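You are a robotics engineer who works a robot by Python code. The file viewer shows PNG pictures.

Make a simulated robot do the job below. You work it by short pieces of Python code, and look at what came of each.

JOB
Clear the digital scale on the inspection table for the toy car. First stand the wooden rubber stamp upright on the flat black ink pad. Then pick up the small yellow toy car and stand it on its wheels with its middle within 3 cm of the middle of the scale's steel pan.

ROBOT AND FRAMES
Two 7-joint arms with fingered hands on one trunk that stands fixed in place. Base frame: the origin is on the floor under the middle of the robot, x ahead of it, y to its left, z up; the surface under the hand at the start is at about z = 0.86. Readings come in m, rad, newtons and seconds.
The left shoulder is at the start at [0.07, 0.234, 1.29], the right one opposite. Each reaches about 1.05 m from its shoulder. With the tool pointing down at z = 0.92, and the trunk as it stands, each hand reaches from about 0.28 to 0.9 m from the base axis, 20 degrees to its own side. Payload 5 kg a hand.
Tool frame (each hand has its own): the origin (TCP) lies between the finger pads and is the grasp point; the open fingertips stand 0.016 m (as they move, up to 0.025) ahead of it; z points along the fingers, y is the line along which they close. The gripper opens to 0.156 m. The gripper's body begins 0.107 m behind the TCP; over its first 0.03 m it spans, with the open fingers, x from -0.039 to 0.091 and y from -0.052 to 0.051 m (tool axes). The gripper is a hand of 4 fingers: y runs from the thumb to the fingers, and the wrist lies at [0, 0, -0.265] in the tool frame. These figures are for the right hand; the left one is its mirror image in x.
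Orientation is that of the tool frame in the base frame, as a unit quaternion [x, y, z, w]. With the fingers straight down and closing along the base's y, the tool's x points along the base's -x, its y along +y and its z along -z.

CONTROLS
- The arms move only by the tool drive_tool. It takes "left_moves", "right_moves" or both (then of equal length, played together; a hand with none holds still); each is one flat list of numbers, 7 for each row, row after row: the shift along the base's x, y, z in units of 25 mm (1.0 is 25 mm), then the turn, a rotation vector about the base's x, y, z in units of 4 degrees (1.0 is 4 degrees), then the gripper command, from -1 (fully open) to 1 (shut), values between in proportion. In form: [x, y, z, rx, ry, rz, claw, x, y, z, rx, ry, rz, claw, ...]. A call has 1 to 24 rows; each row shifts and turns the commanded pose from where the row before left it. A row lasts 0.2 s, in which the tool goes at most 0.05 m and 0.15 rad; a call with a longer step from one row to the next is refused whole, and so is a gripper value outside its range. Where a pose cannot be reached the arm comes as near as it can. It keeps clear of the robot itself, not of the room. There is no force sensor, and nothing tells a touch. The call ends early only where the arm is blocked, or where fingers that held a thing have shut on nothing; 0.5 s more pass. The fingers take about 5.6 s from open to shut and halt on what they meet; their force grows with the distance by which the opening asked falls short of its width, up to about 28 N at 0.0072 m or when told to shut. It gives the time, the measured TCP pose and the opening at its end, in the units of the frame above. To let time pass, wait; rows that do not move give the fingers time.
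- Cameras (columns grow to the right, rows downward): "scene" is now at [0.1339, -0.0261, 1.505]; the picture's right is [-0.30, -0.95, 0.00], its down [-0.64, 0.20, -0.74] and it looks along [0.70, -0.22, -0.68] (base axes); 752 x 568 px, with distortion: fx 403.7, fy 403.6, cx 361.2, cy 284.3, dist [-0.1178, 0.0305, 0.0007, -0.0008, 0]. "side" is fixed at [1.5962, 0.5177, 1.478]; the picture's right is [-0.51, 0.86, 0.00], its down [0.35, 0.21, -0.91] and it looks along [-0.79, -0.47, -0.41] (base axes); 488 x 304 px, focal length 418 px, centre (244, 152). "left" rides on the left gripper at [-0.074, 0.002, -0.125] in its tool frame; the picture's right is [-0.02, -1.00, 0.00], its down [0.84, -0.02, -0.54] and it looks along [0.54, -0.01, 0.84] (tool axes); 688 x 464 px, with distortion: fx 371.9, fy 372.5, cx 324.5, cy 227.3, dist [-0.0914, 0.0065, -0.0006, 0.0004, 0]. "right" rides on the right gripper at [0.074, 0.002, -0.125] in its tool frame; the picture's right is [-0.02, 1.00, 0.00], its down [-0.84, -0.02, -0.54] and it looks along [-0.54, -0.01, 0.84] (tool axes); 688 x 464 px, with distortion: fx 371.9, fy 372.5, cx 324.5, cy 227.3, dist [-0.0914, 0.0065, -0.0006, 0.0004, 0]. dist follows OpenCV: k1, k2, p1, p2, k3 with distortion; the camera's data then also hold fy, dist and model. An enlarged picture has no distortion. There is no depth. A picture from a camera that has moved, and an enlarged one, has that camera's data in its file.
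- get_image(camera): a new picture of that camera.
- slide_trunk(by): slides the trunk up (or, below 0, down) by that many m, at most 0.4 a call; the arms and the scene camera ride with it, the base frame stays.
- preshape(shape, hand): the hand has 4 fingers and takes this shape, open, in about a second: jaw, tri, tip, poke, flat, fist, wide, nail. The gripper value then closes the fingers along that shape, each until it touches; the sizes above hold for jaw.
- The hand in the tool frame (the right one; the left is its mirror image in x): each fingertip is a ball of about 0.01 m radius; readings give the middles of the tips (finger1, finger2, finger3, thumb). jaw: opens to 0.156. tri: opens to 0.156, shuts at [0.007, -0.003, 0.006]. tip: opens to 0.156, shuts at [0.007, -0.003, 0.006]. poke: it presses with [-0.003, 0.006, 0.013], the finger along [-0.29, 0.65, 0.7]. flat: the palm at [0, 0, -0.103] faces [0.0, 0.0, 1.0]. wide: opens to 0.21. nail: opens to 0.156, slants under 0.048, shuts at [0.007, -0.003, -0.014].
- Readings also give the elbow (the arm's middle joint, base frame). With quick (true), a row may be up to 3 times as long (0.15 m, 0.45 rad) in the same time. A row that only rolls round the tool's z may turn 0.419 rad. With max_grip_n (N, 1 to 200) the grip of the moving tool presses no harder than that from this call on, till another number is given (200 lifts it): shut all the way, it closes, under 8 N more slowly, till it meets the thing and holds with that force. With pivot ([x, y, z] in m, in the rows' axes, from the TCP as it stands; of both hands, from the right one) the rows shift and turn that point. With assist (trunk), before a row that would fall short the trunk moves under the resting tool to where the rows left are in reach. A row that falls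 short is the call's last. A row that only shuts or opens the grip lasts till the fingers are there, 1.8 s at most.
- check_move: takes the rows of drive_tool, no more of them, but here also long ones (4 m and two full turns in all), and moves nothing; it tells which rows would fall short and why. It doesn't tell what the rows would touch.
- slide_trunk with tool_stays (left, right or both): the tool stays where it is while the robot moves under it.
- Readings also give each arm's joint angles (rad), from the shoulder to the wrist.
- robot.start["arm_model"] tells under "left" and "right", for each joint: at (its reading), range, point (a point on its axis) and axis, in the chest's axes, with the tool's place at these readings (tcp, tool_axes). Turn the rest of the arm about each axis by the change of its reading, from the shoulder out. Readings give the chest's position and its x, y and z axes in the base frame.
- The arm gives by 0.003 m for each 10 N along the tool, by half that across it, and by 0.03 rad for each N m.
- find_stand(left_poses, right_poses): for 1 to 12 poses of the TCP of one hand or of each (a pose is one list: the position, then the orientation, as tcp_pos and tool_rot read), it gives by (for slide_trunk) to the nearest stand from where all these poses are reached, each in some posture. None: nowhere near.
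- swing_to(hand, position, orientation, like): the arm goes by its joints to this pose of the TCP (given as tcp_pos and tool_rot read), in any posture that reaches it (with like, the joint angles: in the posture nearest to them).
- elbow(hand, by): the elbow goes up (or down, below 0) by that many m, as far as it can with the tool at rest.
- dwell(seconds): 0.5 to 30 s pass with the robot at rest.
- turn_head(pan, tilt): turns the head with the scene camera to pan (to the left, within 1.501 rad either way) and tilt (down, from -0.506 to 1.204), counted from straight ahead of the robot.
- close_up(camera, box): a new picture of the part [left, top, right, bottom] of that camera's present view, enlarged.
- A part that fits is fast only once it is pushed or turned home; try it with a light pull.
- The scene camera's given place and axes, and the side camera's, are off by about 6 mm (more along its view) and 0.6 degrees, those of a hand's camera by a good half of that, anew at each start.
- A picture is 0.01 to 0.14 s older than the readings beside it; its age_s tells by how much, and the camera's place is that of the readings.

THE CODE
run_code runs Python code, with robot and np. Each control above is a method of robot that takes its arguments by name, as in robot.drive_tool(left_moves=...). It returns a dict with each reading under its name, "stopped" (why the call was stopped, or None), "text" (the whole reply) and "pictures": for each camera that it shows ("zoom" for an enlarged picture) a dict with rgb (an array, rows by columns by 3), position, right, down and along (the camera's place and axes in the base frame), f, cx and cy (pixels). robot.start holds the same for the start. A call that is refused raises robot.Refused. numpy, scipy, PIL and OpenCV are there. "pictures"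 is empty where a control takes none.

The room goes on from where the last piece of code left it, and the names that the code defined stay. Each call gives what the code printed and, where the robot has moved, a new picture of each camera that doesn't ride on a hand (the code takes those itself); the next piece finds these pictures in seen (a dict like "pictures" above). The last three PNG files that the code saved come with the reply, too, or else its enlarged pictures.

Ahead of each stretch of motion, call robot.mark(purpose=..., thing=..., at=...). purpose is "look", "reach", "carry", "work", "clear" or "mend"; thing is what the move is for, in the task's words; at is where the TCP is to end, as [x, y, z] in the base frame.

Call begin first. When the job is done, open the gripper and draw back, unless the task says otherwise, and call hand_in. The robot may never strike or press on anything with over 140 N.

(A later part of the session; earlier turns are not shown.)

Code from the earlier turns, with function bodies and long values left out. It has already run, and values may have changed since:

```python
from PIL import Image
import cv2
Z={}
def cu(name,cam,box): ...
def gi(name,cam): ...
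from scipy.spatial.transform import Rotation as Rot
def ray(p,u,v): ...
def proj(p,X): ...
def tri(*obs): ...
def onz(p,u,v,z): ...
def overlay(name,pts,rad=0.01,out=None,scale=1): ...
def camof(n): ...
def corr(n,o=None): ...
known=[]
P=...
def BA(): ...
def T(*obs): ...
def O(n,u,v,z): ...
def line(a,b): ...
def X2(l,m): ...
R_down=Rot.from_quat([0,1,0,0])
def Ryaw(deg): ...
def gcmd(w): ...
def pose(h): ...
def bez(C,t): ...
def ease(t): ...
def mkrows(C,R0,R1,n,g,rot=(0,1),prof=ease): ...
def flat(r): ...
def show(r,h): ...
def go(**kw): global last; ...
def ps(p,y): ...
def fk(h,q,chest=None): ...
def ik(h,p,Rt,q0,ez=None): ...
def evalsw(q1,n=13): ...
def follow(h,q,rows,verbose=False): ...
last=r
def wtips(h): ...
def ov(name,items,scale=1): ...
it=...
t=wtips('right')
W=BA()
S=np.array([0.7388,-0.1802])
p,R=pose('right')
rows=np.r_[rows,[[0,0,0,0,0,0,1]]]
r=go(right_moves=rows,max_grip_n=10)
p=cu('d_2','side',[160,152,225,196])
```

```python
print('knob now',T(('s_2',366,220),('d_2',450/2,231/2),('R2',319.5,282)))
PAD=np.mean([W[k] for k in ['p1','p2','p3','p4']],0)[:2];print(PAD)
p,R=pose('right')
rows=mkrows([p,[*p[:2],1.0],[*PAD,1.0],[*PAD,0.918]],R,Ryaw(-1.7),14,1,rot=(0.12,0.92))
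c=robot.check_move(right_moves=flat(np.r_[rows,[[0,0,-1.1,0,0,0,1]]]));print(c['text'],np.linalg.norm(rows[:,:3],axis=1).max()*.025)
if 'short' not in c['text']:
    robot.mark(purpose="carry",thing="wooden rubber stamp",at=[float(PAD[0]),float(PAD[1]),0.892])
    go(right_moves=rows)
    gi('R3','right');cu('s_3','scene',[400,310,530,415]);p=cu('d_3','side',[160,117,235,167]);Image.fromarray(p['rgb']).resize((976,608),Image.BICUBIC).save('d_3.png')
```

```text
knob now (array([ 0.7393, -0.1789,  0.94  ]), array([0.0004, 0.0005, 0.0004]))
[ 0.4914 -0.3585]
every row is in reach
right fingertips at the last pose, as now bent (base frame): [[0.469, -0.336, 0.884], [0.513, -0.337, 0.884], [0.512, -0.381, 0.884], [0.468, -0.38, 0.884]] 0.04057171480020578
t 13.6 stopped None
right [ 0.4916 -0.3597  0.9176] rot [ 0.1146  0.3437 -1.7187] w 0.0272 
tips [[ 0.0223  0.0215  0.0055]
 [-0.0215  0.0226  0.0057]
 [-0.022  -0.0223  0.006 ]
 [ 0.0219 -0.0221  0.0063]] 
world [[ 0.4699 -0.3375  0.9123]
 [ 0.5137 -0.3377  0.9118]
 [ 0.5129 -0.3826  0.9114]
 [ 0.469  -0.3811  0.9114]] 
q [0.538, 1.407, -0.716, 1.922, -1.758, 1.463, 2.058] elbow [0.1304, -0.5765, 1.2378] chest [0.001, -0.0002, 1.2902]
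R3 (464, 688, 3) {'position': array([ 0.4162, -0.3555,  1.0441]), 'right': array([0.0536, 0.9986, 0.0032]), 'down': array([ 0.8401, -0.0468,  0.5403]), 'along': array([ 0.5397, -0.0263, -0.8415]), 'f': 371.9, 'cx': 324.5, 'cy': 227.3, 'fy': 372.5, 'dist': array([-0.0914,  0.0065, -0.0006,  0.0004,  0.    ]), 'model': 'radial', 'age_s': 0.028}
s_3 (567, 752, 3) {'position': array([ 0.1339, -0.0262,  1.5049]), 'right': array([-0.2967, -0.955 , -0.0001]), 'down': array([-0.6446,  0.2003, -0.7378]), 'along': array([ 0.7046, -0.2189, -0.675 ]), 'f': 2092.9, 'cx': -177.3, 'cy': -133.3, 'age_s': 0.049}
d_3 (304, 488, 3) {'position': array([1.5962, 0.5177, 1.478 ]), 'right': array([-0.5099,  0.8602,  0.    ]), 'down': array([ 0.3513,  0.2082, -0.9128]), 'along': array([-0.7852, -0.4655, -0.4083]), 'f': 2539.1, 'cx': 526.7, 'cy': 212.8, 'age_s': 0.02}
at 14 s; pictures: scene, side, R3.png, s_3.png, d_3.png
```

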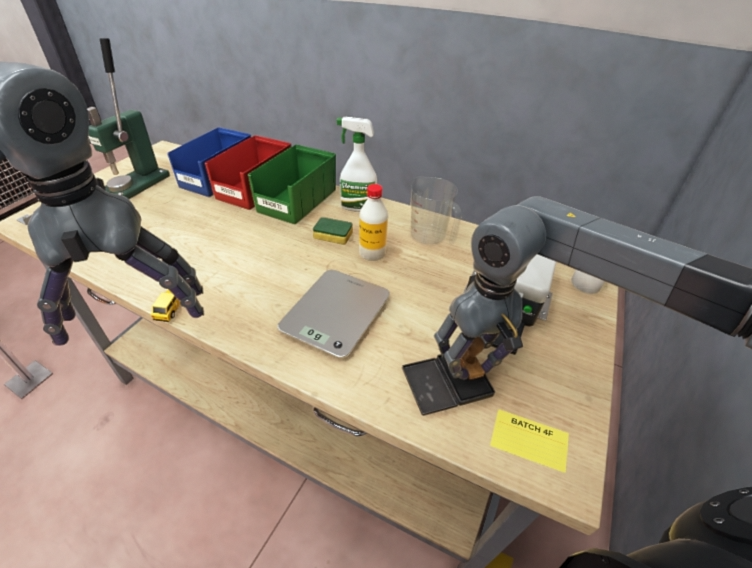

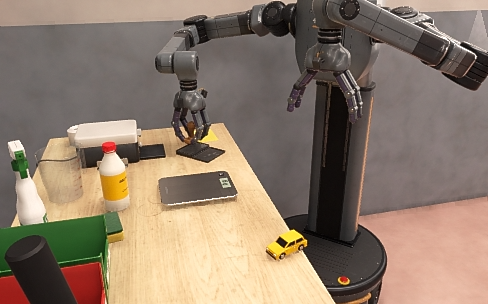

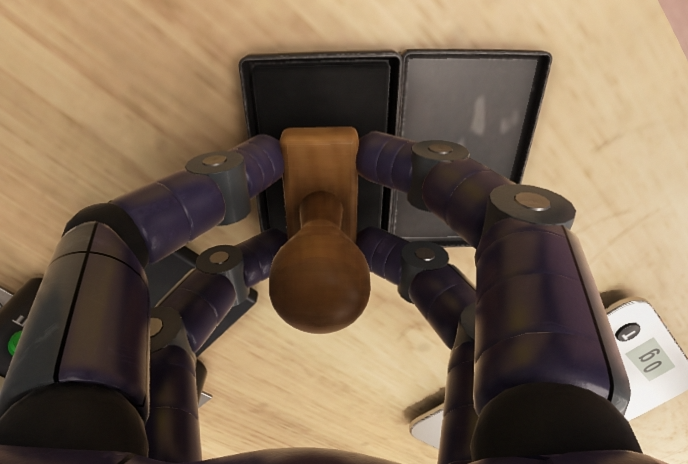

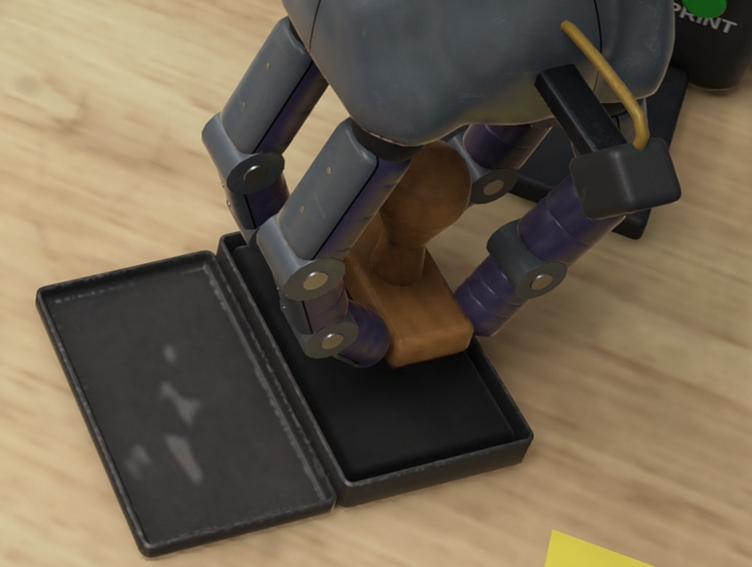

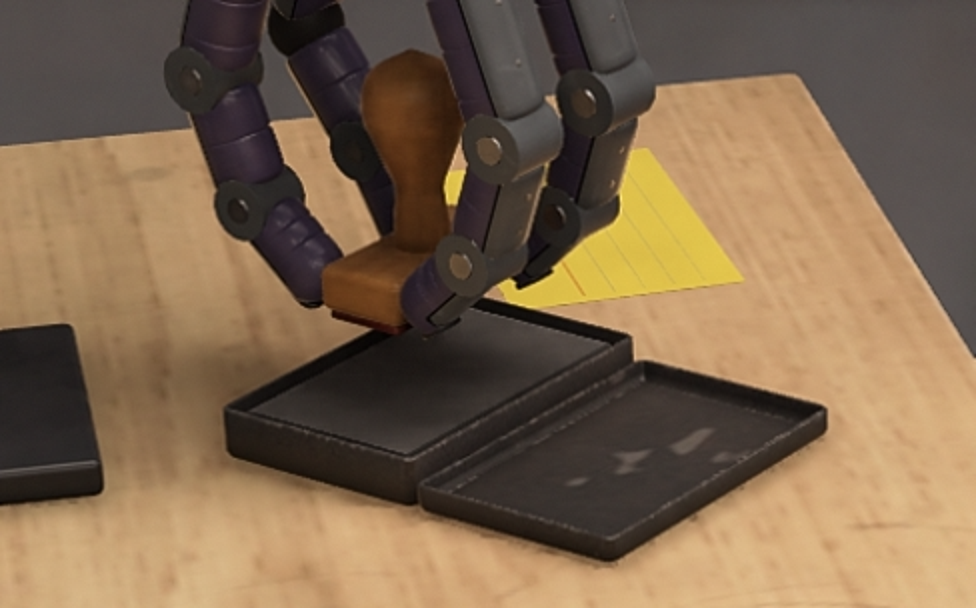

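```python
def bright(name,g=0.55,scale=1):
    im=(255*(Z[name]['rgb']/255.)**g).astype(np.uint8)
    if scale!=1: im=cv2.resize(im,None,fx=scale,fy=scale,interpolation=cv2.INTER_CUBIC)
    Image.fromarray(im).save(name+'b.png')
cu('R_3','right',[215,35,425,175]);bright('R_3',0.5,1.4);bright('s_3',0.5)
print('knob',T(('s_3',426,183),('d_3',412/2,103/2),('R3',319.5,282)))
print('rim',T(('s_3',533,434),('R3',240,56)),T(('s_3',345,484),('d_3',632/2,337/2),('R3',400,52)),T(('s_3',220,236),('d_3',414/2,461/2)))
p,R=pose('right')
for loc in [[-0.0288,-0.0127,0.0182],[-0.0288,0.0127,0.0182]]:
    X=p+R.apply(loc);print('rubber corner pred',X,proj(corr('d_3'),X)*2)
# cushion corners seen from the side, for assumed heights
for z in [0.871,0.872,0.873,0.874]:
    cs=np.array([O('d_3',u/2,v/2,z) for u,v in [(251,411),(405,455),(611,345)]]);print(z,cs[:,:2].ravel(),(cs[0]+cs[2])/2)
cs=np.array([O('d_3',u/2,v/2,0.875) for u,v in [(224,407),(414,461),(632,337)]]);print('rim',cs[:,:2].ravel(),(cs[0]+cs[2])/2)
print([proj(corr('d_3'),[*cs[1,:2],z])*2 for z in (0.859,0.86,0.861)])
```

```text
R_3 (459, 688, 3) {'position': array([ 0.4162, -0.3555,  1.0441]), 'right': array([0.0536, 0.9986, 0.0032]), 'down': array([ 0.8401, -0.0468,  0.5403]), 'along': array([ 0.5397, -0.0263, -0.8415]), 'f': 1167.3, 'cx': 359.0, 'cy': 622.8, 'age_s': 0.028}
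knob (array([ 0.4903, -0.3593,  0.9605]), array([0.0012, 0.0007, 0.0015]))
rim (array([ 0.433 , -0.3878,  0.8835]), array([0.0004, 0.0004])) (array([ 0.4383, -0.3208,  0.8743]), array([0.001 , 0.0013, 0.002 ])) (array([ 0.5464, -0.3246,  0.8752]), array([0.0008, 0.0008]))
rubber corner pred [ 0.5199 -0.3732  0.8992] [328.6052 319.0959]
rubber corner pred [ 0.5207 -0.3478  0.8993] [395.869  336.3482]
0.871 [ 0.5348 -0.3932  0.5377 -0.3339  0.4418 -0.3279] [ 0.4883 -0.3605  0.871 ]
0.872 [ 0.5365 -0.3917  0.5394 -0.3325  0.4437 -0.3265] [ 0.4901 -0.3591  0.872 ]
0.873 [ 0.5383 -0.3902  0.5412 -0.3311  0.4456 -0.3251] [ 0.4919 -0.3577  0.873 ]
0.874 [ 0.54   -0.3887  0.5429 -0.3298  0.4475 -0.3238] [ 0.4937 -0.3562  0.874 ]
rim [ 0.5434 -0.3961  0.5467 -0.3236  0.4412 -0.3203] [ 0.4923 -0.3582  0.875 ]
[array([417.1522, 510.7963]), array([416.9401, 507.6792]), array([416.7279, 504.5603])]
at 14 s; pictures: R_3.png, R_3b.png, s_3b.png
```

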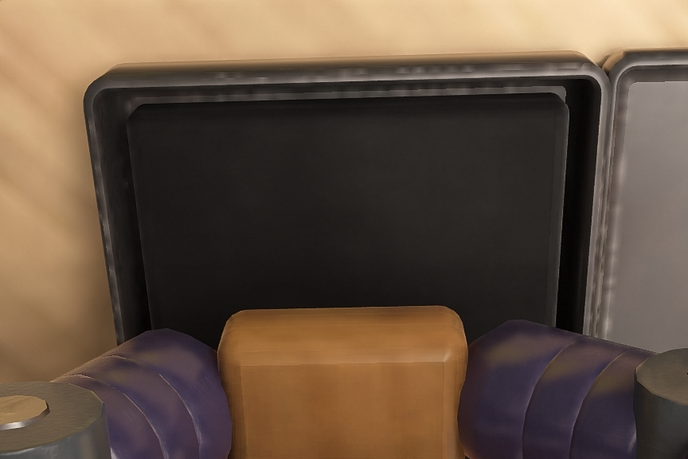

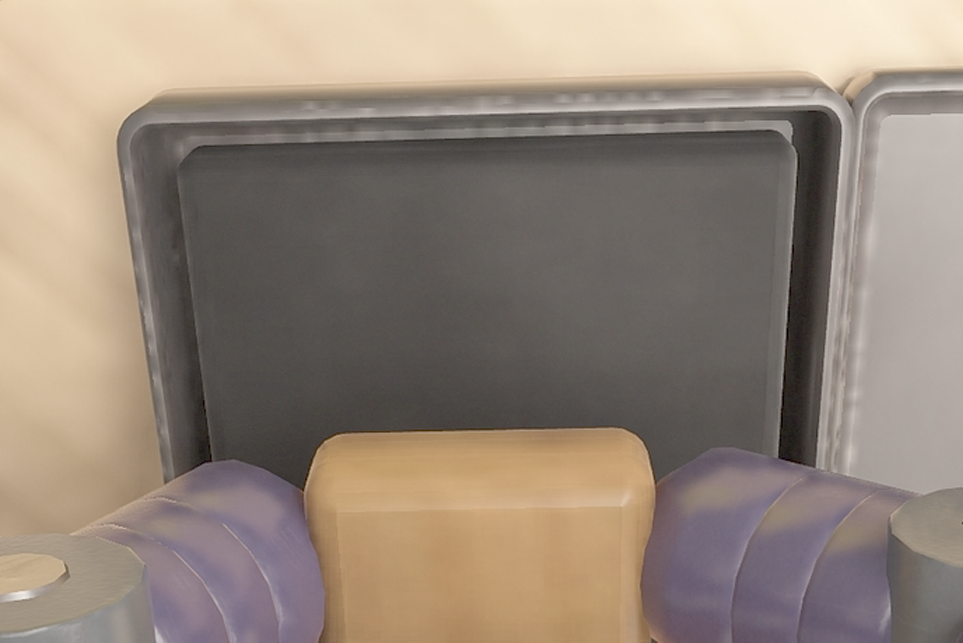

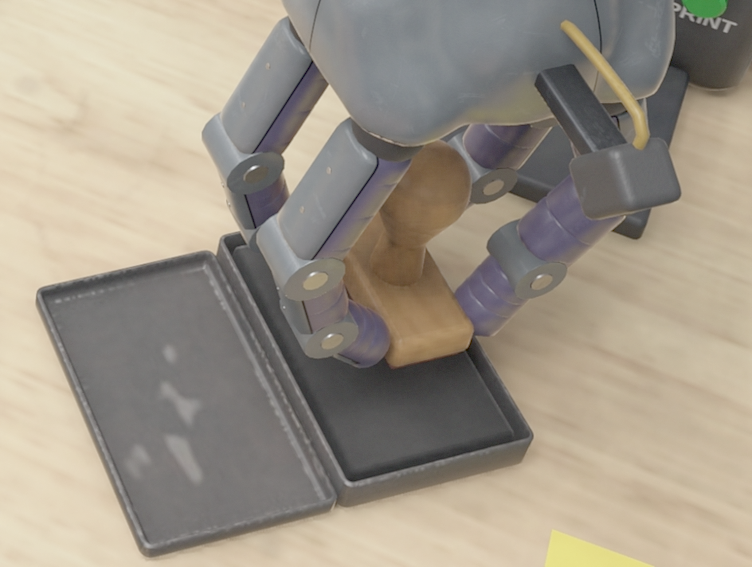

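```python
p,R=pose('right')
tgt=[0.492,-0.3585,0.8910]
robot.mark(purpose="carry",thing="wooden rubber stamp",at=tgt)
go(right_moves=mkrows([p,tgt],R,Ryaw(-1.8),4,1))
gi('R4','right');p=cu('d_4','side',[160,117,235,167]);bright('d_4',0.7,2)
def shift(a,b,box):
    x0,y0,x1,y1=box;f=lambda n:cv2.cvtColor(Z[n]['rgb'],cv2.COLOR_RGB2GRAY).astype(np.float32)
    m=cv2.matchTemplate(f(b)[y0-10:y1+10,x0-10:x1+10],f(a)[y0:y1,x0:x1],cv2.TM_CCOEFF_NORMED);return np.array(cv2.minMaxLoc(m)[3])-10
print(shift('R3','R4',(290,132,352,230)))
```

```text
t 14.5 stopped None
right [ 0.4901 -0.3571  0.8915] rot [ 0.1146 -0.1146 -1.7187] w 0.0267 
tips [[ 0.0223  0.0215  0.0055]
 [-0.0215  0.0226  0.0057]
 [-0.022  -0.0223  0.006 ]
 [ 0.0219 -0.0221  0.0063]] 
world [[ 0.4685 -0.3349  0.886 ]
 [ 0.5123 -0.3351  0.8859]
 [ 0.5114 -0.38    0.8855]
 [ 0.4676 -0.3785  0.8851]] 
q [0.51, 1.389, -0.737, 1.908, -1.796, 1.415, 2.061] elbow [0.1322, -0.5775, 1.2277] chest [0.0011, -0.0003, 1.2902]
R4 (464, 688, 3) {'position': array([ 0.4165, -0.3555,  1.0165]), 'right': array([0.0523, 0.9986, 0.0017]), 'down': array([ 0.8369, -0.0448,  0.5455]), 'along': array([ 0.5449, -0.0272, -0.8381]), 'f': 371.9, 'cx': 324.5, 'cy': 227.3, 'fy': 372.5, 'dist': array([-0.0914,  0.0065, -0.0006,  0.0004,  0.    ]), 'model': 'radial', 'age_s': 0.041}
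d_4 (304, 488, 3) {'position': array([1.5962, 0.5177, 1.478 ]), 'right': array([-0.5099,  0.8602,  0.    ]), 'down': array([ 0.3513,  0.2082, -0.9128]), 'along': array([-0.7852, -0.4655, -0.4083]), 'f': 2539.1, 'cx': 526.7, 'cy': 212.8, 'age_s': 0.033}
[0 2]
at 15 s; pictures: scene, side, R4.png, d_4.png, d_4b.png
```

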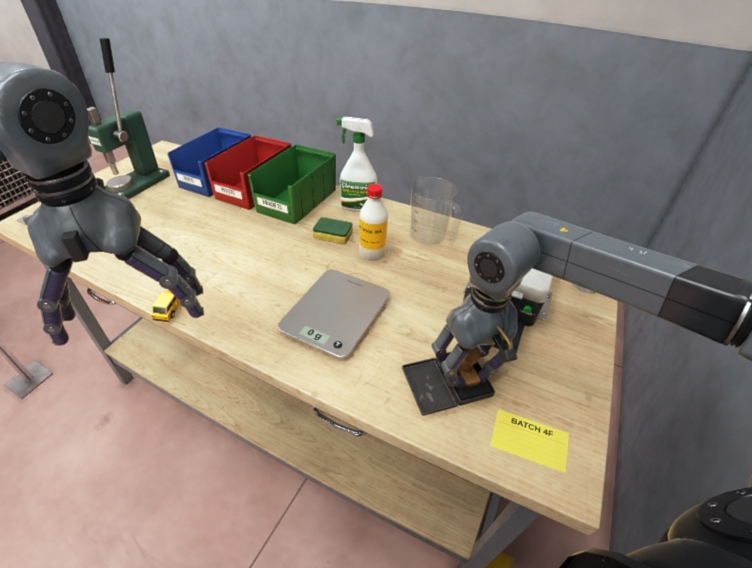

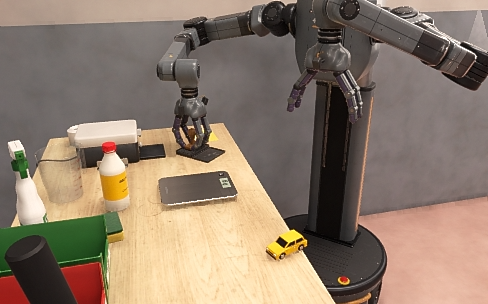

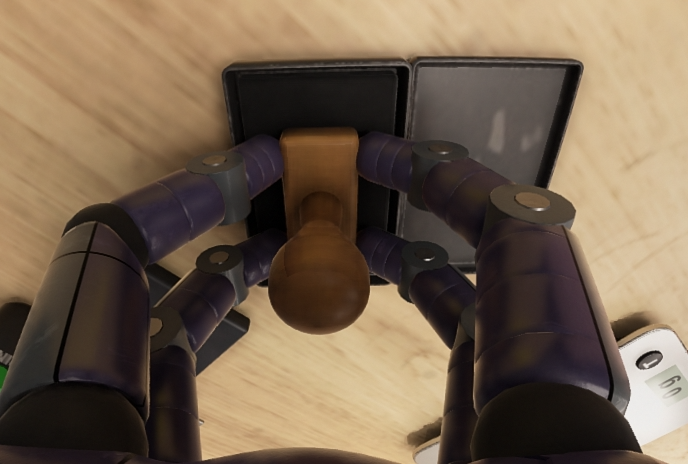

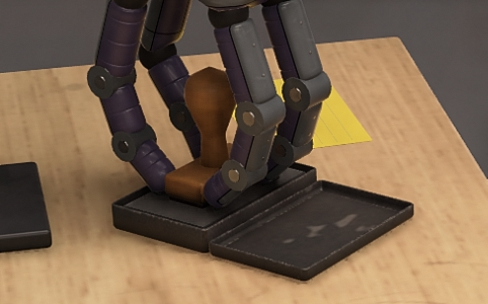

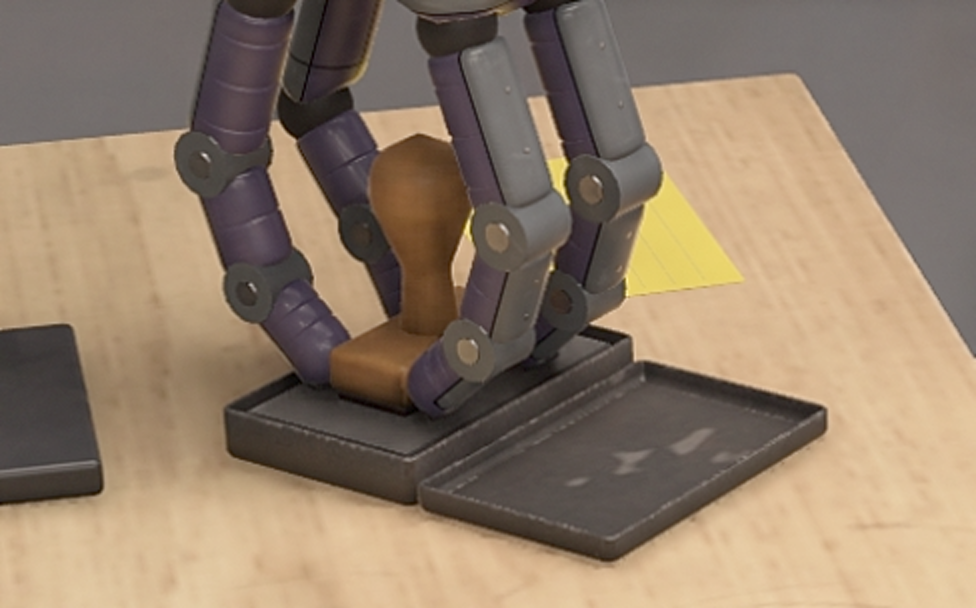

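```python
p,R=pose('right')
end=[float(p[0])-0.01,float(p[1])-0.02,1.04]
robot.mark(purpose="clear",thing="wooden rubber stamp",at=end)
g=[gcmd(w) for w in [0.041,0.046,0.051,0.056,0.061,0.066,0.071,0.076,0.08]]
rows=np.r_[[[0,0,0,0,0,0,gcmd(0.038)]],mkrows([p,[*p[:2],0.98],[*p[:2],1.02],end],R,R,9,g)]
go(right_moves=rows)
cu('s_5','scene',[400,310,530,415]);cu('d_5','side',[160,117,235,167])
# car geometry
roof=np.array([O('d_car2',u/2,v/2,0.8963) for u,v in [(512,282),(374,178),(586,85),(728,188)]])
ax=(roof[0]+roof[1]-roof[2]-roof[3]);ax/=np.linalg.norm(ax);lat=np.array([-ax[1],ax[0],0]);rc=roof.mean(0);print('roof',rc,np.degrees(np.arctan2(ax[1],ax[0])))
def onside(u,v,w):
    o,d=ray(corr('d_car2'),u/2,v/2);t=((rc+lat*w-o)@lat)/(d@lat);X=o+t*d;return round((X-rc)@ax,4),round(X[2],4)
for n,u,v,w in [('wF',424,497,.0208),('wR',709,363,.0208),('wFbottom',410,540,.0205),('door top f',487,393,.0195),('door bot f',485,470,.0195),('door top r',626,328,.0195),('door bot r',624,403,.0195),('belt',620,308,.0185),('ws base',446,381,.0185),('hood front',338,466,.019),('rear',793,258,.019),('bumper',316,538,.0185)]:
    print(n,onside(u,v,w))
```

```text
t 17.8 stopped None
right [ 0.4803 -0.3775  1.0394] rot [ 0.1146 -0.1146 -1.7187] w 0.0791 
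tips [[ 0.0219  0.0483  0.0064]
 [-0.0226  0.049   0.0063]
 [-0.0214 -0.0489  0.0053]
 [ 0.0219 -0.0495  0.0062]] 
world [[ 0.4599 -0.3286  1.0331]
 [ 0.5044 -0.3292  1.0332]
 [ 0.5002 -0.427   1.034 ]
 [ 0.4569 -0.4263  1.0331]] 
q [0.635, 1.541, -0.592, 1.981, -1.576, 1.616, 2.026] elbow [0.1074, -0.5875, 1.2819] chest [0.0011, -0.0003, 1.2902]
s_5 (567, 752, 3) {'position': array([ 0.134 , -0.0262,  1.5048]), 'right': array([-0.2966, -0.955 , -0.0001]), 'down': array([-0.6447,  0.2003, -0.7377]), 'along': array([ 0.7045, -0.2188, -0.6751]), 'f': 2092.9, 'cx': -177.3, 'cy': -133.3, 'age_s': 0.018}
d_5 (304, 488, 3) {'position': array([1.5962, 0.5177, 1.478 ]), 'right': array([-0.5099,  0.8602,  0.    ]), 'down': array([ 0.3513,  0.2082, -0.9128]), 'along': array([-0.7852, -0.4655, -0.4083]), 'f': 2539.1, 'cx': 526.7, 'cy': 212.8, 'age_s': 0.023}
roof [0.8386 0.1921 0.8963] -25.705432282715496
wF (np.float64(0.0408), np.float64(0.8674))
wR (np.float64(-0.0162), np.float64(0.8678))
wFbottom (np.float64(0.043), np.float64(0.8601))
door top f (np.float64(0.0279), np.float64(0.8804))
door bot f (np.float64(0.0277), np.float64(0.8658))
door top r (np.float64(0.0003), np.float64(0.8807))
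door bot r (np.float64(-0.0), np.float64(0.8663))
belt (np.float64(0.0009), np.float64(0.8841))
ws base (np.float64(0.0353), np.float64(0.8852))
hood front (np.float64(0.0562), np.float64(0.8789))
rear (np.float64(-0.0345), np.float64(0.879))
bumper (np.float64(0.0597), np.float64(0.8668))
at 18 s; pictures: scene, side, s_5.png, d_5.png
```

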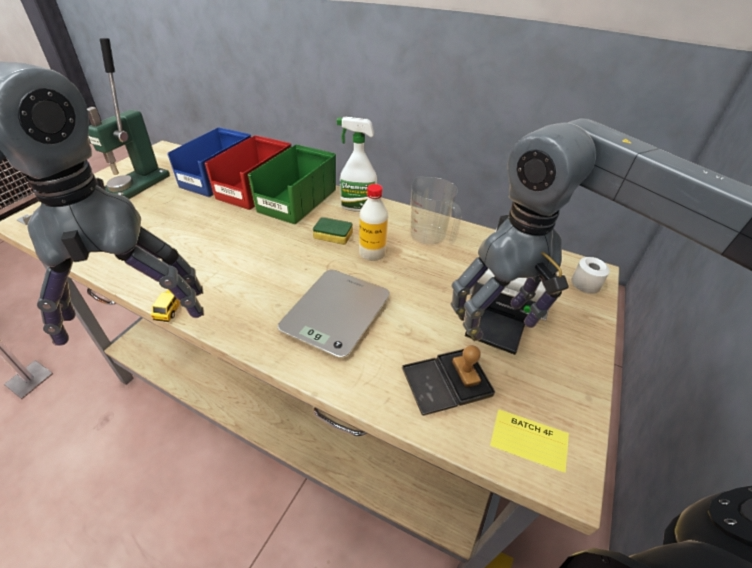

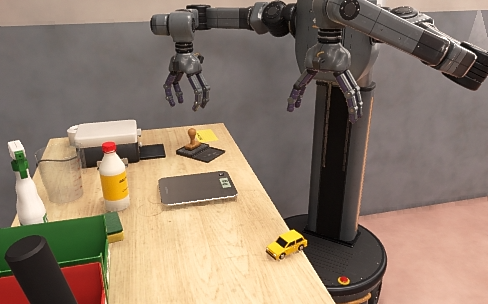

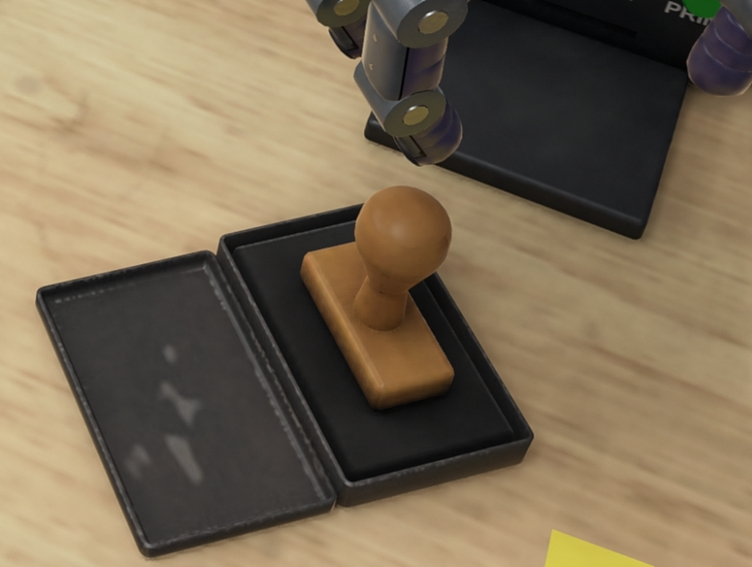

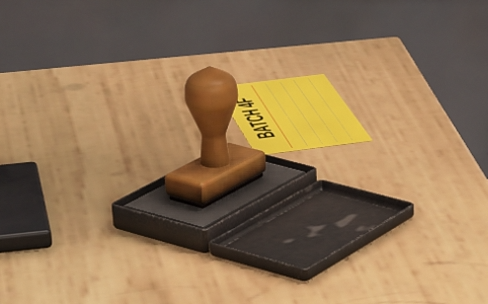

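```python
CAR=(rc+0.0125*ax)[:2];print(CAR)
def Rt(yaw,tilt): return Rot.from_euler('z',yaw,degrees=True)*Rot.from_euler('y',-tilt,degrees=True)*R_down
E=[((88,348),(325,88)),((372,78),(635,170)),((652,208),(447,505)),((385,517),(100,387))]
Ls=[line(O('s_scale',*a,0.8785),O('s_scale',*b,0.8785)) for a,b in E]
panC=np.array([X2(Ls[i],Ls[(i+1)%4]) for i in range(4)]).mean(0);print(panC)
p,R=pose('left')
for tilt in [7,8,9,11]:
    Rg=Rt(-25.3,tilt)
    l1=mkrows([p,[0.72,0.18,1.04],[*CAR,1.02],[*CAR,0.93]],R,Rg,16,gcmd(0.064),rot=(0,0.8))
    ex=[[0,0,-1.92,0,0,0,.4],[0,0,2.8,0,0,0,.4],[*((panC-CAR)/.025),0,0,0,-5,.4],[0,0,-2.0,0,0,0,.4]]
    print(tilt,Rg.apply([0,0,1]),robot.check_move(left_moves=flat(np.r_[l1,ex]))['text'].split('\n')[0])
    print(np.round(follow('left',np.array(last['left_joint angles']),np.r_[l1,ex])[[3,7,11,15,16,19]],2))
```

```text
[0.8499 0.1867]
[ 0.7252 -0.1668]
7 [ 0.1102 -0.0521 -0.9925] every row is in reach
[[ 1.27  0.77 -1.01  1.61 -1.8   1.9  -0.93  0.    0.11  0.34  0.46  1.23]
 [ 1.3   0.63 -1.07  1.24 -1.91  1.72 -1.37  0.    0.28  0.36  0.42  1.22]
 [ 1.34  0.37 -1.1   0.67 -1.98  1.52 -1.78  0.    0.49  0.4   0.33  1.23]
 [ 1.33  0.27 -1.1   0.46 -2.    1.42 -1.87  0.    0.43  0.41  0.3   1.22]
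 [ 1.29  0.22 -1.1   0.36 -2.01  1.34 -1.92  0.    0.33  0.41  0.28  1.21]
 [ 1.26 -0.15 -1.21  0.58 -2.06  1.41 -1.68  0.    0.25  0.4   0.15  1.2 ]]
8 [ 0.1258 -0.0595 -0.9903] every row is in reach
[[ 1.27  0.77 -1.01  1.62 -1.8   1.9  -0.93  0.    0.11  0.33  0.46  1.23]
 [ 1.29  0.64 -1.07  1.25 -1.91  1.71 -1.37  0.    0.29  0.36  0.42  1.22]
 [ 1.33  0.39 -1.09  0.7  -1.98  1.51 -1.76  0.    0.5   0.4   0.34  1.23]
 [ 1.31  0.29 -1.1   0.51 -2.    1.41 -1.85  0.    0.47  0.41  0.31  1.22]
 [ 1.27  0.25 -1.1   0.42 -2.    1.33 -1.9   0.    0.38  0.41  0.29  1.2 ]
 [ 1.26 -0.13 -1.21  0.62 -2.06  1.4  -1.67  0.    0.27  0.4   0.16  1.19]]
9 [ 0.1414 -0.0669 -0.9877] every row is in reach
[[ 1.27  0.78 -1.    1.62 -1.8   1.89 -0.93  0.    0.11  0.33  0.46  1.23]
 [ 1.29  0.65 -1.06  1.26 -1.91  1.7  -1.36  0.    0.3   0.36  0.42  1.22]
 [ 1.32  0.4  -1.09  0.73 -1.98  1.49 -1.75  0.    0.51  0.4   0.35  1.22]
 [ 1.3   0.32 -1.09  0.55 -2.    1.4  -1.84  0.    0.52  0.41  0.32  1.21]
 [ 1.26  0.28 -1.09  0.47 -2.    1.32 -1.88  0.    0.43  0.4   0.3   1.2 ]
 [ 1.25 -0.11 -1.21  0.65 -2.06  1.39 -1.66  0.    0.29  0.4   0.17  1.19]]
11 [ 0.1725 -0.0815 -0.9816] every row is in reach
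[[ 1.27  0.78 -1.    1.63 -1.8   1.89 -0.93  0.    0.12  0.33  0.46  1.23]
 [ 1.28  0.66 -1.06  1.29 -1.91  1.68 -1.35  0.    0.32  0.36  0.43  1.22]
 [ 1.3   0.44 -1.08  0.79 -1.98  1.47 -1.74  0.    0.54  0.39  0.36  1.22]
 [ 1.28  0.36 -1.08  0.63 -1.99  1.38 -1.82  0.    0.59  0.4   0.33  1.21]
 [ 1.23  0.32 -1.09  0.55 -2.    1.3  -1.85  0.    0.52  0.4   0.32  1.19]
 [ 1.23 -0.07 -1.21  0.72 -2.07  1.36 -1.63  0.    0.33  0.4   0.18  1.18]]
at 18 s; pictures: scene, side
```

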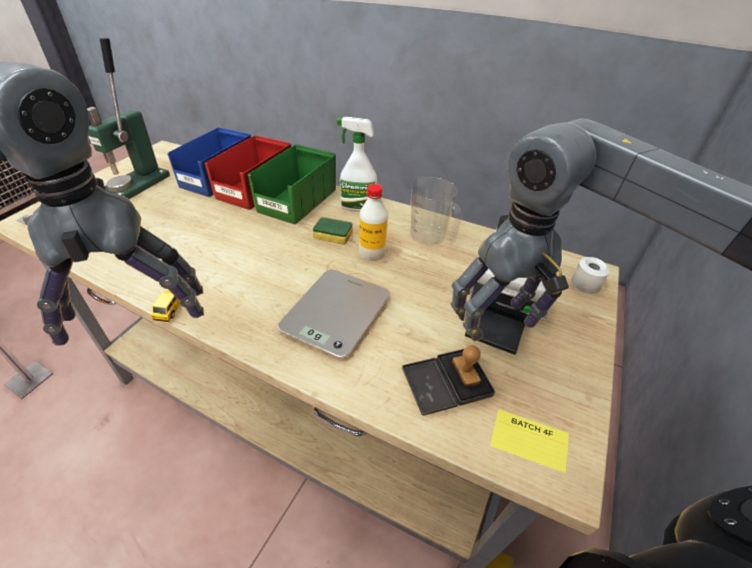

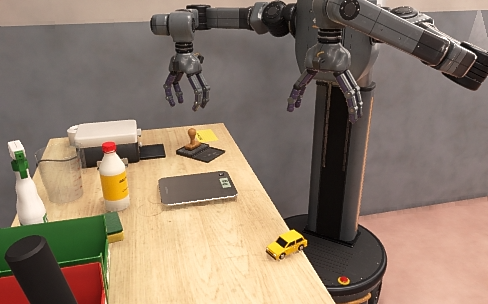

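```python
p,R=pose('left');Rg=Rt(-25.3,8)
robot.mark(purpose="reach",thing="small yellow toy car",at=[float(CAR[0]),float(CAR[1]),0.882])
go(left_moves=mkrows([p,[0.72,0.18,1.04],[*CAR,1.02],[*CAR,0.925]],R,Rg,17,gcmd(0.060),rot=(0,0.8)))
it=[(X,0.01) for X in wtips('left')]+[(X,0) for X in roof]
cu('d_6','side',[245,200,330,266]);ov('d_6',it,2)
cu('s_6','scene',[115,255,215,335]);ov('s_6',it)
cu('L_6','left',[160,60,490,290]);ov('L_6',it,1.4)
```

```text
t 21.5 stopped None
left [0.849  0.1857 0.9242] rot [ -1.85    -7.7467 -25.5524] w 0.0601 
tips [[-0.022   0.0405  0.0063]
 [ 0.0225  0.0405  0.006 ]
 [ 0.0222 -0.0402  0.0066]
 [-0.022  -0.0387  0.0059]] 
world [[0.8869 0.2124 0.9209]
 [0.8471 0.2315 0.9151]
 [0.8126 0.1585 0.9147]
 [0.8527 0.141  0.9214]] 
q [1.337, 0.302, -1.213, 0.499, -1.887, 1.375, -1.854] elbow [0.4074, 0.3096, 1.2206] chest [0.0005, -0.0005, 1.2904]
d_6 (304, 488, 3) {'position': array([1.5962, 0.5177, 1.478 ]), 'right': array([-0.5099,  0.8602,  0.    ]), 'down': array([ 0.3513,  0.2082, -0.9128]), 'along': array([-0.7852, -0.4655, -0.4083]), 'f': 1923.6, 'cx': 43.6, 'cy': -221.1, 'age_s': 0.044}
s_6 (567, 752, 3) {'position': array([ 0.1339, -0.0259,  1.5057]), 'right': array([-0.2966, -0.955 ,  0.0001]), 'down': array([-0.6446,  0.2001, -0.7378]), 'along': array([ 0.7046, -0.219 , -0.675 ]), 'f': 2738.5, 'cx': 1751.2, 'cy': 208.2, 'age_s': 0.039}
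L_6 (459, 688, 3) {'position': array([0.9014, 0.1642, 1.0585]), 'right': array([-0.4092, -0.9125,  0.0066]), 'down': array([-0.8255,  0.3732,  0.4236]), 'along': array([-0.3889,  0.1678, -0.9058]), 'f': 718.0, 'cx': 343.1, 'cy': 334.9, 'age_s': 0.013}
at 22 s; pictures: scene, side, d_6.png, s_6.png, L_6.png
```

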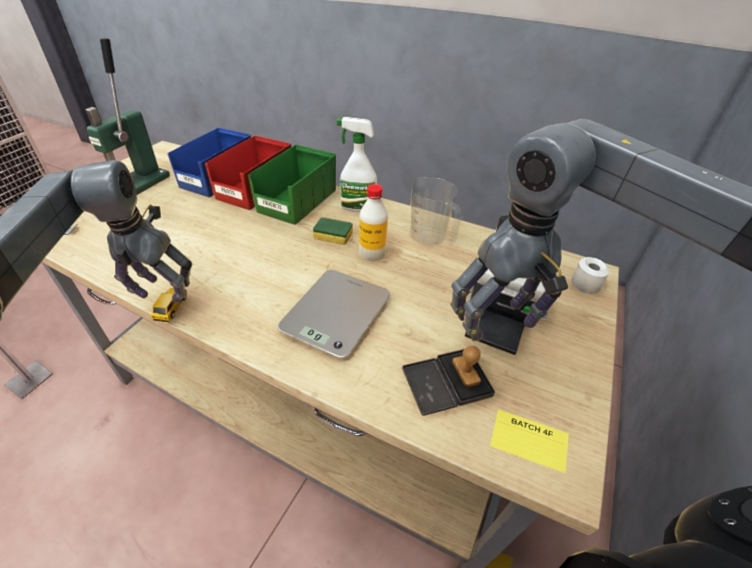

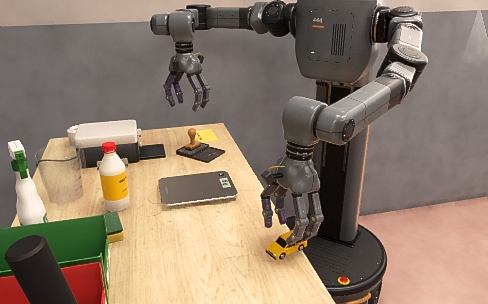

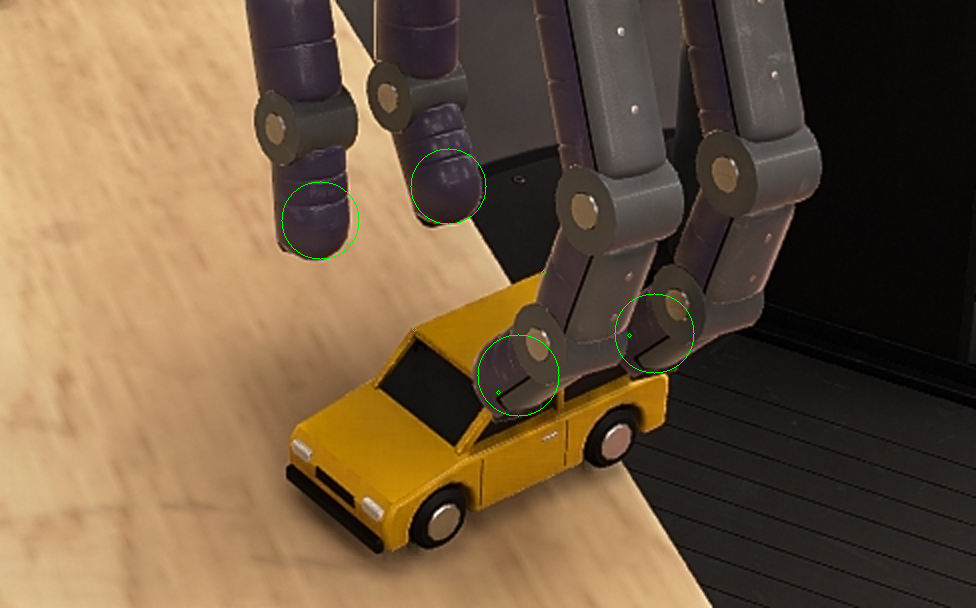

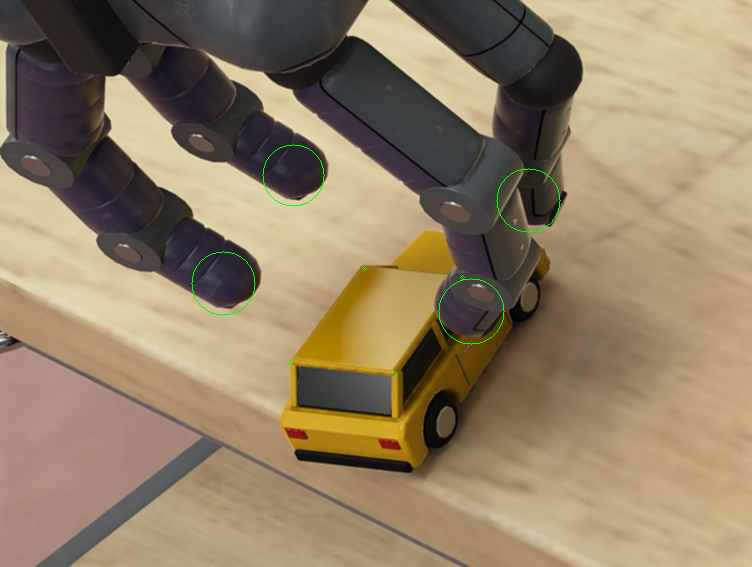

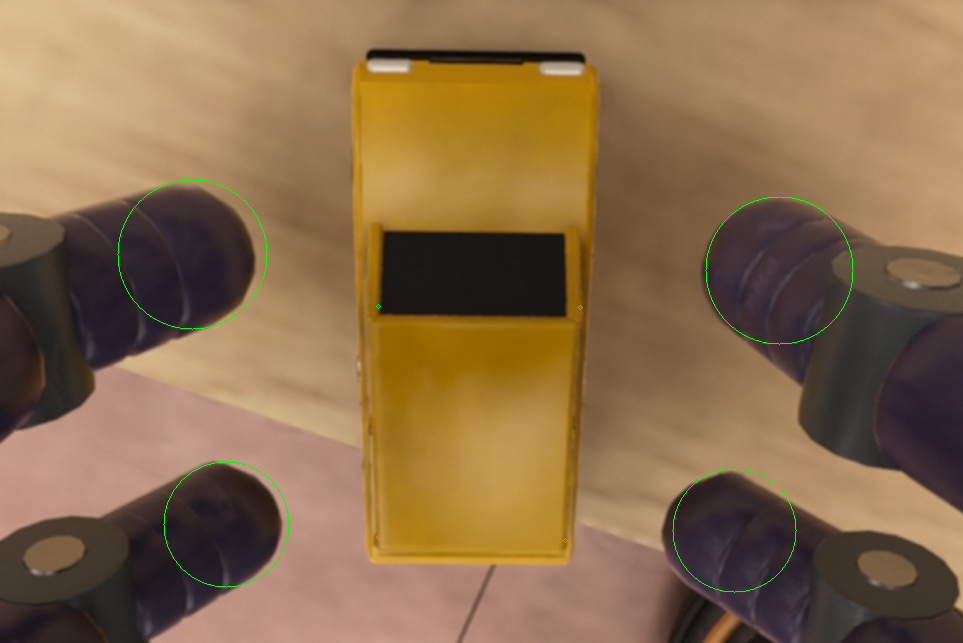

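```python
p,R=pose('left');tgt=[0.8495,0.1864,0.8823]
robot.mark(purpose="reach",thing="small yellow toy car",at=tgt)
rows=np.r_[mkrows([p,tgt],R,Rt(-25.5,8),5,gcmd(0.060)),[[0,0,0,0,0,0,1]]]
go(left_moves=rows,max_grip_n=10)
gi('L7','left');cu('s_7','scene',[115,260,215,335]);cu('d_7','side',[250,214,325,266]);bright('d_7',0.8,2)
import os;os.remove('d_7.png')
```

```text
t 24.4 stopped None
left [0.8506 0.1867 0.8846] rot [ -1.9655  -7.8618 -25.551 ] w 0.0363 
tips [[-0.0217  0.0298  0.0059]
 [ 0.0218  0.0279  0.0065]
 [ 0.0217 -0.0278  0.0056]
 [-0.0216 -0.0251  0.0061]] 
world [[0.8836 0.2039 0.8817]
 [0.844  0.2208 0.875 ]
 [0.8199 0.1706 0.8761]
 [0.8598 0.1544 0.8817]] 
q [1.3, 0.258, -1.216, 0.408, -1.887, 1.309, -1.897] elbow [0.408, 0.2924, 1.2083] chest [0.0006, -0.0007, 1.2904]
L7 (464, 688, 3) {'position': array([0.9035, 0.1646, 1.0183]), 'right': array([-0.4097, -0.9122,  0.0056]), 'down': array([-0.8257,  0.3734,  0.4229]), 'along': array([-0.3879,  0.1686, -0.9062]), 'f': 371.9, 'cx': 324.5, 'cy': 227.3, 'fy': 372.5, 'dist': array([-0.0914,  0.0065, -0.0006,  0.0004,  0.    ]), 'model': 'radial', 'age_s': 0.037}
s_7 (567, 752, 3) {'position': array([ 0.1341, -0.0261,  1.5057]), 'right': array([-0.2966, -0.955 ,  0.    ]), 'down': array([-0.6447,  0.2003, -0.7377]), 'along': array([ 0.7045, -0.2188, -0.6751]), 'f': 2789.3, 'cx': 1776.7, 'cy': 188.9, 'age_s': 0.03}
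d_7 (304, 488, 3) {'position': array([1.5962, 0.5177, 1.478 ]), 'right': array([-0.5099,  0.8602,  0.    ]), 'down': array([ 0.3513,  0.2082, -0.9128]), 'along': array([-0.7852, -0.4655, -0.4083]), 'f': 2441.5, 'cx': -10.3, 'cy': -362.5, 'age_s': 0.034}
at 24 s; pictures: scene, side, L7.png, s_7.png, d_7b.png
```

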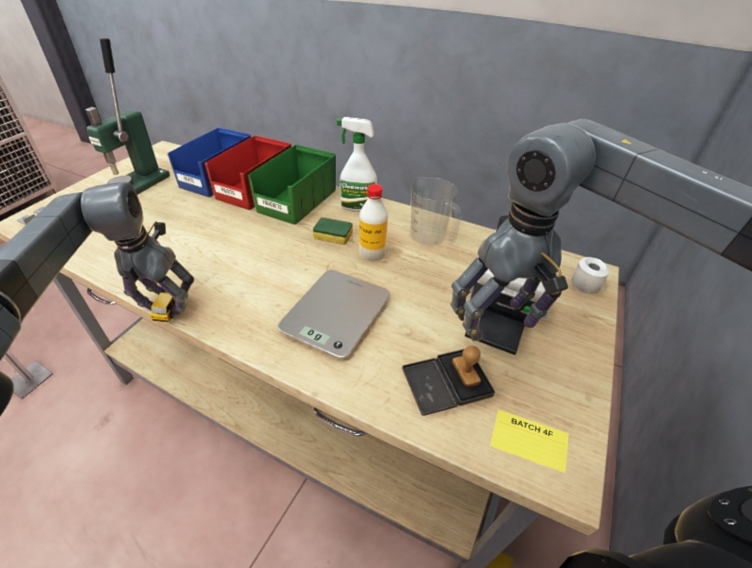

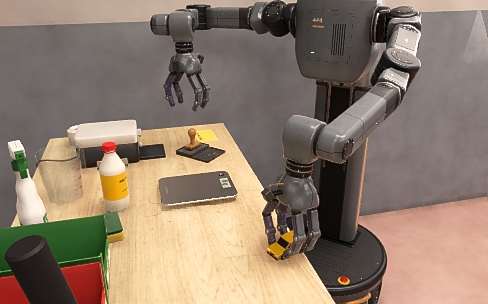

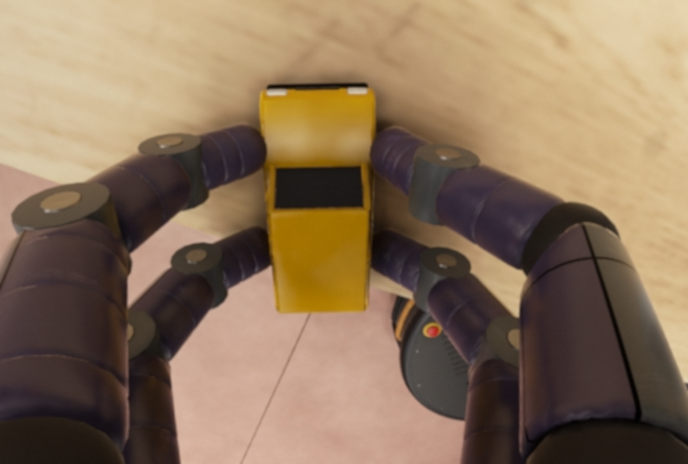

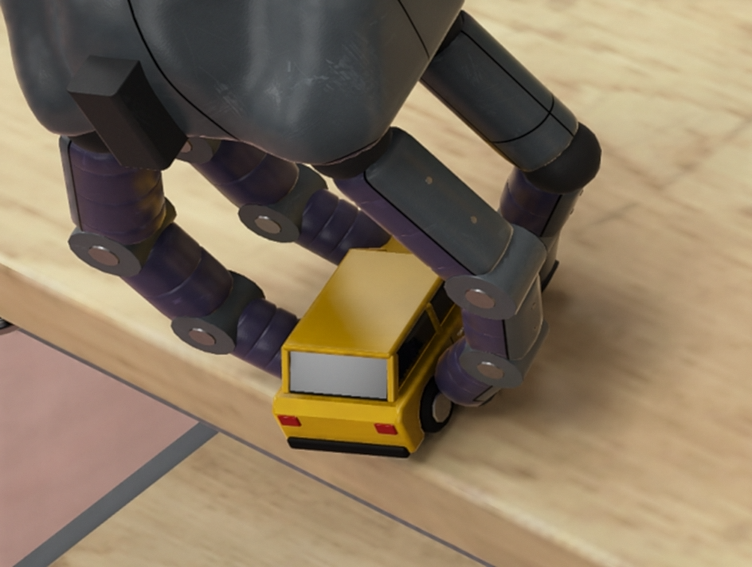

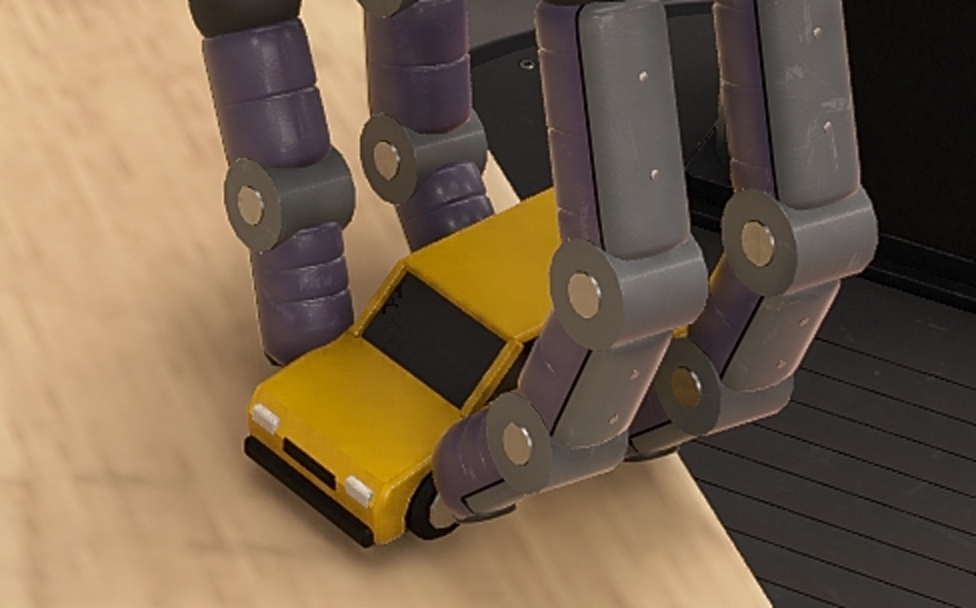

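```python
print('FL roof',T(('s_7',350,250),('d_7',520/2,339/2),('L7',273,210)))
print('RL roof',T(('s_7',282,346),('L7',277,311)),'RR',T(('s_7',393,353),('L7',366,309)),'FR',T(('d_7',403/2,260/2),('L7',366,208)))
p,R=pose('left');zg=p[2];Rgrasp=R
DEST=panC+np.array([0.002,-0.002])
R1=Rot.from_euler('z',-19.5,degrees=True)*R
rows=mkrows([p,[*p[:2],0.99],[*DEST,0.99],[*DEST,0.926]],R,R1,16,1,rot=(0.15,0.92))
c=robot.check_move(left_moves=flat(np.r_[rows,[[0,0,-1.0,0,0,0,1]]]));print(c['text'],np.linalg.norm(rows[:,:3],axis=1).max()*.025)
if 'short' not in c['text']:
    robot.mark(purpose="carry",thing="small yellow toy car",at=[float(DEST[0]),float(DEST[1]),0.902])
    go(left_moves=rows)
    gi('L8','left');cu('s_8','scene',[270,255,400,365]);cu('d_8','side',[153,150,243,212]);bright('d_8',0.8,2);os.remove('d_8.png')
    print(shift('L7','L8',(270,80,368,300)))
```

```text
FL roof (array([0.8647, 0.2015, 0.8968]), array([0.0004, 0.0005, 0.0004]))
RL roof (array([0.826 , 0.2189, 0.8972]), array([0.0006, 0.0006])) RR (array([0.8126, 0.1866, 0.8976]), array([0.0005, 0.0005])) FR (array([0.8526, 0.1711, 0.8971]), array([0.0008, 0.0008]))
every row is in reach
left fingertips at the last pose, as now bent (base frame): [[0.764, -0.164, 0.897], [0.732, -0.134, 0.891], [0.692, -0.174, 0.891], [0.725, -0.203, 0.897]] 0.04136640774234059
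t 26.4 stopped stopped in row 8 (left hand): the held thing left the tool; the commanded pose is now the measured one
left [0.7945 0.0201 0.9676] rot [ -1.861   -7.6765 -33.1487] w 0.0179 
tips [[-0.0218  0.0176  0.0057]
 [ 0.0226  0.0168  0.0057]
 [ 0.0221 -0.0169  0.0049]
 [-0.0217 -0.0166  0.0054]] 
world [[ 0.8229  0.0226  0.965 ]
 [ 0.7856  0.046   0.959 ]
 [ 0.7675  0.0176  0.9596]
 [ 0.804  -0.0059  0.9651]] 
q [1.363, 0.225, -1.274, 0.778, -1.888, 1.461, -1.634] elbow [0.4155, 0.2828, 1.2284] chest [0.0004, -0.0022, 1.2915]
L8 (464, 688, 3) {'position': array([ 0.8423, -0.0092,  1.1012]), 'right': array([-0.5308, -0.8475, -0.0061]), 'down': array([-0.7681,  0.478 ,  0.4261]), 'along': array([-0.3583,  0.2308, -0.9047]), 'f': 371.9, 'cx': 324.5, 'cy': 227.3, 'fy': 372.5, 'dist': array([-0.0914,  0.0065, -0.0006,  0.0004,  0.    ]), 'model': 'radial', 'age_s': 0.013}
s_8 (567, 752, 3) {'position': array([ 0.1339, -0.0256,  1.5057]), 'right': array([-0.2964, -0.955 ,  0.0003]), 'down': array([-0.6447,  0.1999, -0.7379]), 'along': array([ 0.7047, -0.2189, -0.6749]), 'f': 2062.6, 'cx': 511.6, 'cy': 150.5, 'age_s': 0.042}
d_8 (304, 488, 3) {'position': array([1.5962, 0.5177, 1.478 ]), 'right': array([-0.5099,  0.8602,  0.    ]), 'down': array([ 0.3513,  0.2082, -0.9128]), 'along': array([-0.7852, -0.4655, -0.4083]), 'f': 2047.7, 'cx': 469.5, 'cy': 9.8, 'age_s': 0.046}
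[ 10 -10]
at 27 s; pictures: scene, side, L8.png, s_8.png, d_8b.png
```

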